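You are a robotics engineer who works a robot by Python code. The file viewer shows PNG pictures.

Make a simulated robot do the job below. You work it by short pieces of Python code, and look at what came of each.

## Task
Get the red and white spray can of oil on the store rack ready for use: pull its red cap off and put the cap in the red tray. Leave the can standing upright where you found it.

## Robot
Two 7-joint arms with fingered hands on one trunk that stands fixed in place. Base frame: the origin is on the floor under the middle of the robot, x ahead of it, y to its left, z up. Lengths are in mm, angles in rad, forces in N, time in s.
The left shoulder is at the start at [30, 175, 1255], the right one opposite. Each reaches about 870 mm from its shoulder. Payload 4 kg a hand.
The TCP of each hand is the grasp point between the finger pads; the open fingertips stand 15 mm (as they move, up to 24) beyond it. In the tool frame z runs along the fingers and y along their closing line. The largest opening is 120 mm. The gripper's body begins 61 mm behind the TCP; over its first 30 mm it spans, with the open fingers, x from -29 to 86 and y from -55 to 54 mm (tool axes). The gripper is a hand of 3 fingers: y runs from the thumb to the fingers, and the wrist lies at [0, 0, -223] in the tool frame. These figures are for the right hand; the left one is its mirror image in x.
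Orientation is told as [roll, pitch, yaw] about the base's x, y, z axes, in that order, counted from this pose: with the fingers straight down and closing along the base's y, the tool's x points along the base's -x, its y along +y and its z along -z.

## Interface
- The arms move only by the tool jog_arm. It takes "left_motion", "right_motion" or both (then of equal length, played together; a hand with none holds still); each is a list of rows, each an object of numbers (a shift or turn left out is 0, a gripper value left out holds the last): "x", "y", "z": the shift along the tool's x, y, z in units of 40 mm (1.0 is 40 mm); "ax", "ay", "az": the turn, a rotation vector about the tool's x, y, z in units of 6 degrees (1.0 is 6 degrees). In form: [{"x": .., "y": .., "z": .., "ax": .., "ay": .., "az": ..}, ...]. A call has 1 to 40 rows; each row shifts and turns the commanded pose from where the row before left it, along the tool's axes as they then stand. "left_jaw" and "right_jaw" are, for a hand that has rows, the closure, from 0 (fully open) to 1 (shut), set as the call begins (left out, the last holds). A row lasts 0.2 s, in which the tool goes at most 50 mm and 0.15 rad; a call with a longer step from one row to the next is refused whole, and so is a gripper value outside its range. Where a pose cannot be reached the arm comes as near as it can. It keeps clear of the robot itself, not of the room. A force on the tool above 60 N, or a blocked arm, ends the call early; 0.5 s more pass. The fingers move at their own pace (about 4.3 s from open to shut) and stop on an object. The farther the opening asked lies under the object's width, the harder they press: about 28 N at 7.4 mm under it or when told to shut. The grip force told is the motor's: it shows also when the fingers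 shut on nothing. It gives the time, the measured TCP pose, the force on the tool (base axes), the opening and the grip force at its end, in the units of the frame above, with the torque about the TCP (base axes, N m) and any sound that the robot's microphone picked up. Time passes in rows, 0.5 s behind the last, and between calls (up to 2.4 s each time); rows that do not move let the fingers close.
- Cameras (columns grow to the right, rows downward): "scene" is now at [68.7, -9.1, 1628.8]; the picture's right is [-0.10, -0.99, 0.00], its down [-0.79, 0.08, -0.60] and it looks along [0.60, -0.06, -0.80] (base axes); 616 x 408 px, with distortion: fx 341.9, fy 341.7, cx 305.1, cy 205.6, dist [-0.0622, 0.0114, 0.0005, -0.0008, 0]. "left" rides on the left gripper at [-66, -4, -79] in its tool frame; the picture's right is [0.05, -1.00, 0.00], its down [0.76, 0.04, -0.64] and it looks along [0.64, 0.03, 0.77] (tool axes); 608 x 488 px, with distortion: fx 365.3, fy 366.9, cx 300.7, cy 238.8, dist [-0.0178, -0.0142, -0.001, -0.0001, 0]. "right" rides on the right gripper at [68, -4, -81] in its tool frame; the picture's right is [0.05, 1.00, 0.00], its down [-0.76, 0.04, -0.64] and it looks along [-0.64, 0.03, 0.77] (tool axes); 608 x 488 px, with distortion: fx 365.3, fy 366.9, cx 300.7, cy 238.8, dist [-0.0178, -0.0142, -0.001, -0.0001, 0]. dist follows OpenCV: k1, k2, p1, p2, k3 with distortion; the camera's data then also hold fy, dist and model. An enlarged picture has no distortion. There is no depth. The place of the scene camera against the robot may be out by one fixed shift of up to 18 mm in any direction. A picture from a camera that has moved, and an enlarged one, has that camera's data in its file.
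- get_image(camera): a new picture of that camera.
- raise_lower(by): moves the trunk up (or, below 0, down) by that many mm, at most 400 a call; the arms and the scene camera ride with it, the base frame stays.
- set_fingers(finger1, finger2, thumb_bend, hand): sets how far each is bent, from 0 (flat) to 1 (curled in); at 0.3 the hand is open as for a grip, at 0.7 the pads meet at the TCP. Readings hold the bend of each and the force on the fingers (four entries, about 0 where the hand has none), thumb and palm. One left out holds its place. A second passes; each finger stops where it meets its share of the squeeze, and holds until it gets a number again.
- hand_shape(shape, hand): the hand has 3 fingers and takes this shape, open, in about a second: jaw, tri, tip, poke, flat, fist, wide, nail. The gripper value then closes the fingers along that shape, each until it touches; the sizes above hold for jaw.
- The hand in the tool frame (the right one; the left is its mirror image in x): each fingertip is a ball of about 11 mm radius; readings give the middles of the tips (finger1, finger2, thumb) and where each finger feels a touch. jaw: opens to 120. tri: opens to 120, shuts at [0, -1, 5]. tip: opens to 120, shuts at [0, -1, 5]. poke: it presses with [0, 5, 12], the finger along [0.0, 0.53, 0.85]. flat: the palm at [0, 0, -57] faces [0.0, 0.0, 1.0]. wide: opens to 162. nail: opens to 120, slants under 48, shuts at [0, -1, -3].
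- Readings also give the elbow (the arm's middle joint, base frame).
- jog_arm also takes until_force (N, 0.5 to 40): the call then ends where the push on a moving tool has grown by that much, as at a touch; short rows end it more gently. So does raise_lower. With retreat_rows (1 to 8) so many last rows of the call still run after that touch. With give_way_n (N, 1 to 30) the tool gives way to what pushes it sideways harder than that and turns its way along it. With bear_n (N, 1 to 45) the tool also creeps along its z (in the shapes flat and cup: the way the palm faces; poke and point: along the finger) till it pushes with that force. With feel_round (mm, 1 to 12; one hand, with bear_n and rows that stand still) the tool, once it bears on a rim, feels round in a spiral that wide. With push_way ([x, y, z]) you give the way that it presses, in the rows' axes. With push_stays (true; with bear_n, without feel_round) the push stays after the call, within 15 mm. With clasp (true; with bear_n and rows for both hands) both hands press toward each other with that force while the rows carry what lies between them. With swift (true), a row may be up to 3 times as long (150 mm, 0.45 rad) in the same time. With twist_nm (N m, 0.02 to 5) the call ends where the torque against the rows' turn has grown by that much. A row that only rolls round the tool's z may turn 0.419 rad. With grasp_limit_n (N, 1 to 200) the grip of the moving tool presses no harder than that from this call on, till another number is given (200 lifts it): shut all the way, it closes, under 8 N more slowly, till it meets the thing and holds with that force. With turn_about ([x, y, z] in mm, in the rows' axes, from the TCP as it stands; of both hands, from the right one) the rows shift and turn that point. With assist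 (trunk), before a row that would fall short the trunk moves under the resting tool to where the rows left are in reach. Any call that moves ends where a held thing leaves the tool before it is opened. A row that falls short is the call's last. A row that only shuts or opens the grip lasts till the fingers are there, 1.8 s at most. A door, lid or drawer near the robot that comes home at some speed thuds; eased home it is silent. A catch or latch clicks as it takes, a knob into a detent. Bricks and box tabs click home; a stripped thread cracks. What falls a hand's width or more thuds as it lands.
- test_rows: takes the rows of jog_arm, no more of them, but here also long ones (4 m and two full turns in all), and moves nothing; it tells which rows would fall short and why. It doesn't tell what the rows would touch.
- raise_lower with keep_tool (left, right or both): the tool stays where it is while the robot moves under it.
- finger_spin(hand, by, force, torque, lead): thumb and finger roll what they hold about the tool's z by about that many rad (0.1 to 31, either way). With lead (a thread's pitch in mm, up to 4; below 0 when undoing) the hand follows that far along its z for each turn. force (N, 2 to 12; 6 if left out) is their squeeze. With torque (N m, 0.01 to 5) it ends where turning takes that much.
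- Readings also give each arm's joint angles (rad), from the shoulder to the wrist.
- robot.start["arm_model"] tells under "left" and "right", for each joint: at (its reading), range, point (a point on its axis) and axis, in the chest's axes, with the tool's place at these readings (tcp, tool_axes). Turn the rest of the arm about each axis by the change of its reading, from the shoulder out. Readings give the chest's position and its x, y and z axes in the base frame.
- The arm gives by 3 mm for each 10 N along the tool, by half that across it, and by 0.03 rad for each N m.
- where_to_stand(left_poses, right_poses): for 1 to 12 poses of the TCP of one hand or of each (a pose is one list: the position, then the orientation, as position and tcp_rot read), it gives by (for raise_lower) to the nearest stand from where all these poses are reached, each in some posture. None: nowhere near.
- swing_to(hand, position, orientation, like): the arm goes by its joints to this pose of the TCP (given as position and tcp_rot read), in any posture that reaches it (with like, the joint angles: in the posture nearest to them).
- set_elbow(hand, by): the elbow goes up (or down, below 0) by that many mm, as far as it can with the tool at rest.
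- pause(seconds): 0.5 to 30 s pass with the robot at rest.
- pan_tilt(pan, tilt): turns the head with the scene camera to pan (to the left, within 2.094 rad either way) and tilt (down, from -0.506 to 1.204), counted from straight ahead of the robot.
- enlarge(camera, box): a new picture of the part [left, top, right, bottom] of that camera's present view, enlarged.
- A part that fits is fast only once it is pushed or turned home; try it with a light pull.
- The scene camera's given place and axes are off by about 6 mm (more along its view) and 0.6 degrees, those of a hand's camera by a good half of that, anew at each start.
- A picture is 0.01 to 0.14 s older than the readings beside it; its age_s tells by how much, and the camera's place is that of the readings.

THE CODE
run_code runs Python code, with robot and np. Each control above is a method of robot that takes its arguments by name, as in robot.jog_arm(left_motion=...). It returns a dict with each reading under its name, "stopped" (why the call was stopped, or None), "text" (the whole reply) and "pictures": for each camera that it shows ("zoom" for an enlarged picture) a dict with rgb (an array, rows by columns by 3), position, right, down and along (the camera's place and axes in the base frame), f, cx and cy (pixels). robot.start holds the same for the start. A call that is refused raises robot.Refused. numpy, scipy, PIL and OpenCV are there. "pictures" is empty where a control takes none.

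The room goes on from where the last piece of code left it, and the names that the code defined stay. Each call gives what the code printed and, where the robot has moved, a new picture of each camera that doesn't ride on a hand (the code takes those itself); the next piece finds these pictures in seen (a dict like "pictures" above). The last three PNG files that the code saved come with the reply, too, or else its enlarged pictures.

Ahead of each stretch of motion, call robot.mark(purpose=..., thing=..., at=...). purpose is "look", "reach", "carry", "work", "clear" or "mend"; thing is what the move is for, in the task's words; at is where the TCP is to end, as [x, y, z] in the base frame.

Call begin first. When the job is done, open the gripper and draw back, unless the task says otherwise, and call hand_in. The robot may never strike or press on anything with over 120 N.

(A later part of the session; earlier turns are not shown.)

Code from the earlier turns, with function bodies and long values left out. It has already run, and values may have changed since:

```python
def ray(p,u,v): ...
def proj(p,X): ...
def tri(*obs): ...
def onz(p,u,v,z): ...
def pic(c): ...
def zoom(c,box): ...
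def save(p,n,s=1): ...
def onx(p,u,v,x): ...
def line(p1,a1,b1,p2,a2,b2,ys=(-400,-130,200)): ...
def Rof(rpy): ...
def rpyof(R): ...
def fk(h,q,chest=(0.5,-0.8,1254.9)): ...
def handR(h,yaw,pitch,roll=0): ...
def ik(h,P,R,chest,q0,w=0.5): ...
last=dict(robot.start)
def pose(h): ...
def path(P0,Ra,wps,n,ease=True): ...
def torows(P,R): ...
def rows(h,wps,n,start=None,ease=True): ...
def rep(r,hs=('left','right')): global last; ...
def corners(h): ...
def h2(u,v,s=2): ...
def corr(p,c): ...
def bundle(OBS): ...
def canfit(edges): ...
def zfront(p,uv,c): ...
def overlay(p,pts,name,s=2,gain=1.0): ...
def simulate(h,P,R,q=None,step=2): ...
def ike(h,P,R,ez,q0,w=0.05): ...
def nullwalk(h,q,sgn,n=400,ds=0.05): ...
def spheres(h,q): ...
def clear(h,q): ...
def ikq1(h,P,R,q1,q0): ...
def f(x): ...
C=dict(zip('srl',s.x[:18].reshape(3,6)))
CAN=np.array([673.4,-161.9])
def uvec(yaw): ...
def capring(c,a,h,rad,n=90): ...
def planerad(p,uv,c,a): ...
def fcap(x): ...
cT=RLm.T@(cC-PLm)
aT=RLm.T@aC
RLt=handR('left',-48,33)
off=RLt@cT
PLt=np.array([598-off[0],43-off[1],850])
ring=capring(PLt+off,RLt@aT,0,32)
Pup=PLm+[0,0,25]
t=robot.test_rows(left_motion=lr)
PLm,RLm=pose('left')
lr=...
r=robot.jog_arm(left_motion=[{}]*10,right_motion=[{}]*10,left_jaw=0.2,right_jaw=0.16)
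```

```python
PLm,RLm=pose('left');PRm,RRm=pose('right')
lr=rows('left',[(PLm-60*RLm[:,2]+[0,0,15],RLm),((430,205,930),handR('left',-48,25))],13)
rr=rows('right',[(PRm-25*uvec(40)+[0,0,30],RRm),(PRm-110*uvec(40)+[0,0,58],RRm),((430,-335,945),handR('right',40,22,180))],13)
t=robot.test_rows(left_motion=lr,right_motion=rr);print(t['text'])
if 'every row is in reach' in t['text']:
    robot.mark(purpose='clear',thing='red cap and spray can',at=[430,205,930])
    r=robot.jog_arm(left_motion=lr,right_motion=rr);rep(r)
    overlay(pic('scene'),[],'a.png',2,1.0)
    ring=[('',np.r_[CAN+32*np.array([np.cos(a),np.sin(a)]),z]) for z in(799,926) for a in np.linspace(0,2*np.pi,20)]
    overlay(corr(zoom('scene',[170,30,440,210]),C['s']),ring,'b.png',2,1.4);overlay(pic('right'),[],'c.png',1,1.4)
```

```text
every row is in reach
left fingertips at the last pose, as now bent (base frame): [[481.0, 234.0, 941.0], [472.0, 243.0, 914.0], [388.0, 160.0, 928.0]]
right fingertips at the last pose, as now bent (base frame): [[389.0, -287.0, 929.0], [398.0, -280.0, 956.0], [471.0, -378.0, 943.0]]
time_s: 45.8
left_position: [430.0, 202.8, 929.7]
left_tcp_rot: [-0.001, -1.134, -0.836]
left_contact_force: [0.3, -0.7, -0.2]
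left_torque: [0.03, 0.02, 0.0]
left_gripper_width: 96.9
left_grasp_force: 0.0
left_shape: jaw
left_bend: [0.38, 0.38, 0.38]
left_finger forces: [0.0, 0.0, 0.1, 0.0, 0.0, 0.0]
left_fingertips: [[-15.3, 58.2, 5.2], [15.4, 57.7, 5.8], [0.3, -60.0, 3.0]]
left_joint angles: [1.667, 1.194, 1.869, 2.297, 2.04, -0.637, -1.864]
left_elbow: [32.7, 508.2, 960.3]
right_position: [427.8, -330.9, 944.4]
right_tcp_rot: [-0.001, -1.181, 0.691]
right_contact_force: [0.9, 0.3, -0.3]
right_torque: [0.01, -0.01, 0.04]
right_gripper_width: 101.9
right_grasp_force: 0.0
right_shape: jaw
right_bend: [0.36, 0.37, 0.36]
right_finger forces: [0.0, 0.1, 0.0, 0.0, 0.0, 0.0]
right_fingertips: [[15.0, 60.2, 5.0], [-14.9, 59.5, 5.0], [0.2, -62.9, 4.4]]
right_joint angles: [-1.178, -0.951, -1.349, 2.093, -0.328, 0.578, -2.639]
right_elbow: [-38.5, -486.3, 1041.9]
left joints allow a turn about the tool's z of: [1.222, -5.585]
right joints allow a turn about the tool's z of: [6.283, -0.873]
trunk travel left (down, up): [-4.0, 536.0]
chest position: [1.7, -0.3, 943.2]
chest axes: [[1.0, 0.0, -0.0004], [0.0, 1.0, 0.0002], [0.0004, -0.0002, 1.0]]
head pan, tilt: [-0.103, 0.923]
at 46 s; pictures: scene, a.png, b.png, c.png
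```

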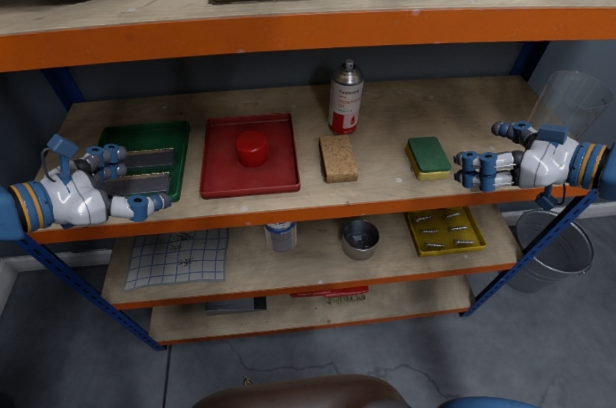

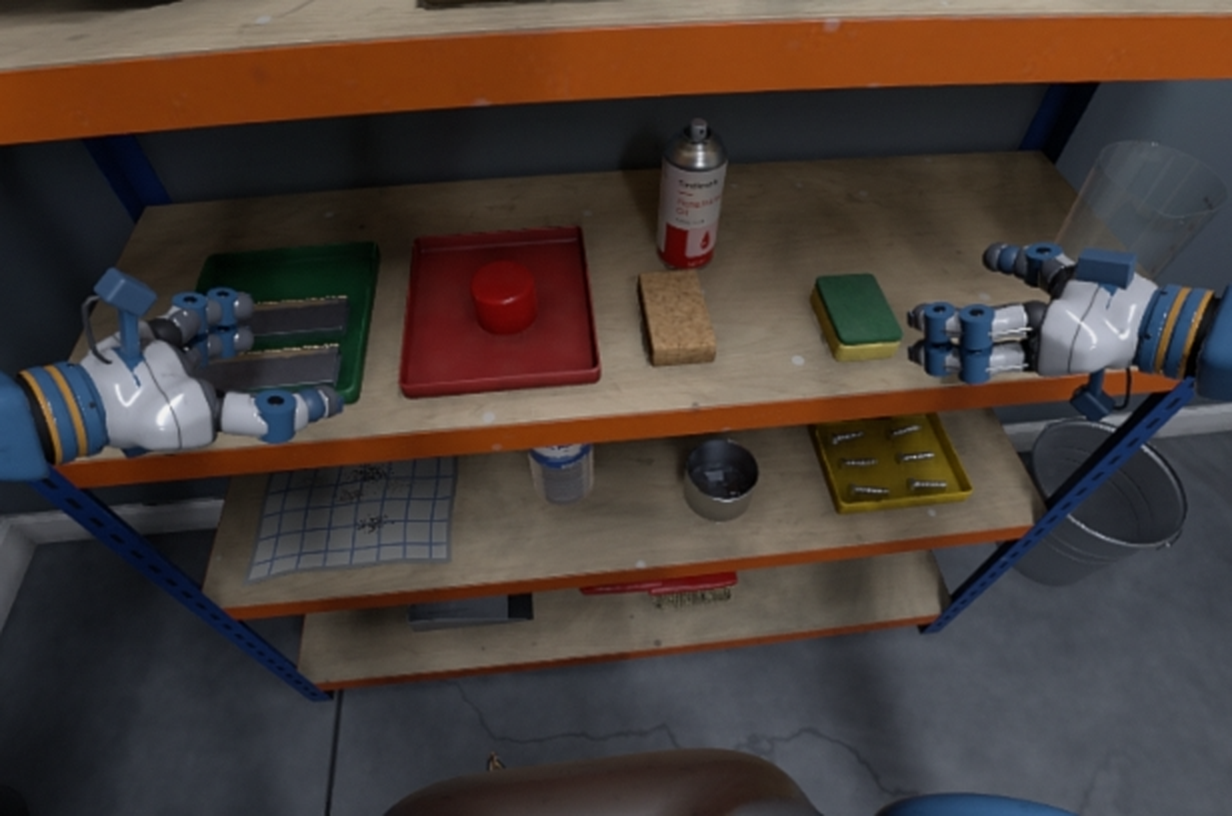

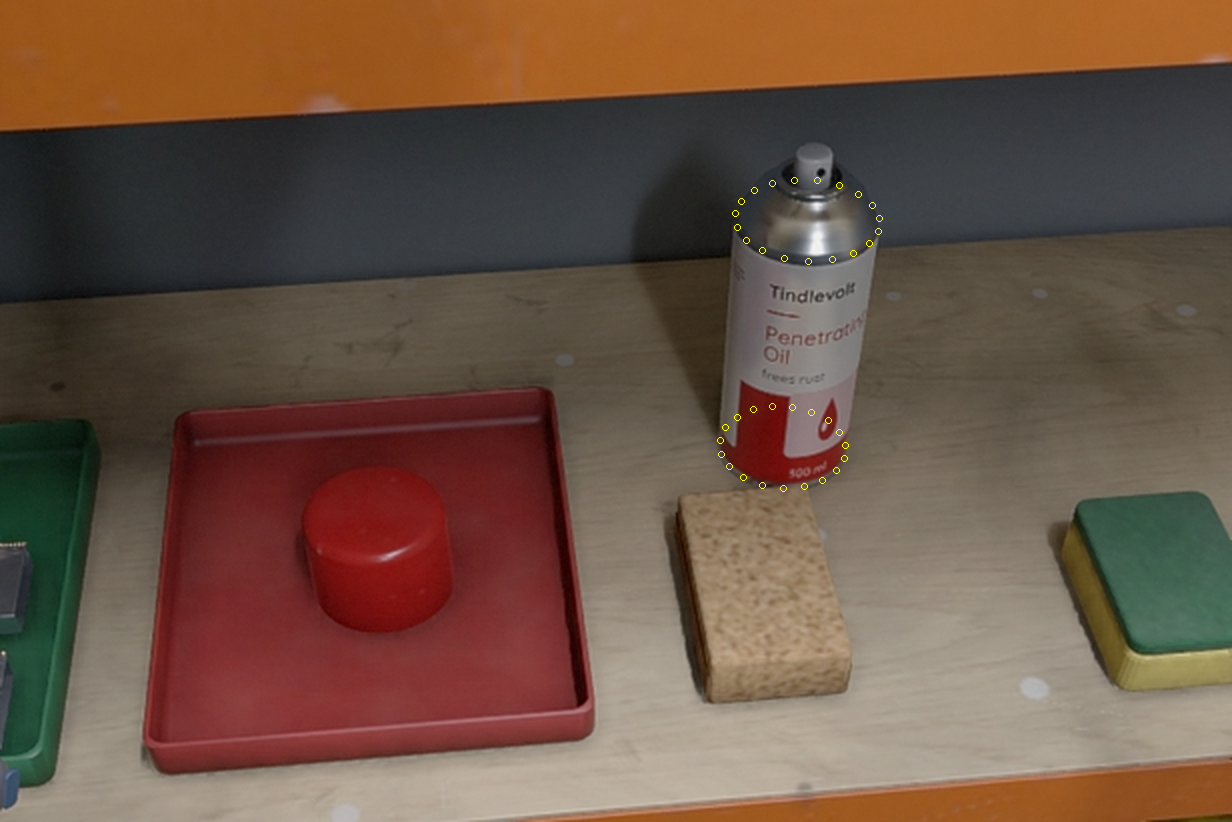

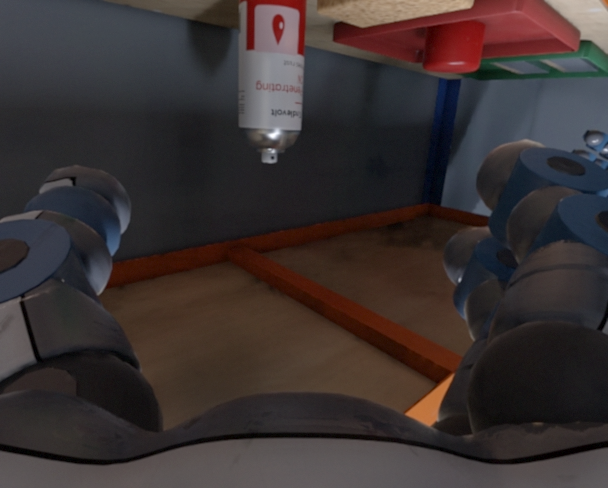

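Request:
hand_in()

```text
Handed in.
```

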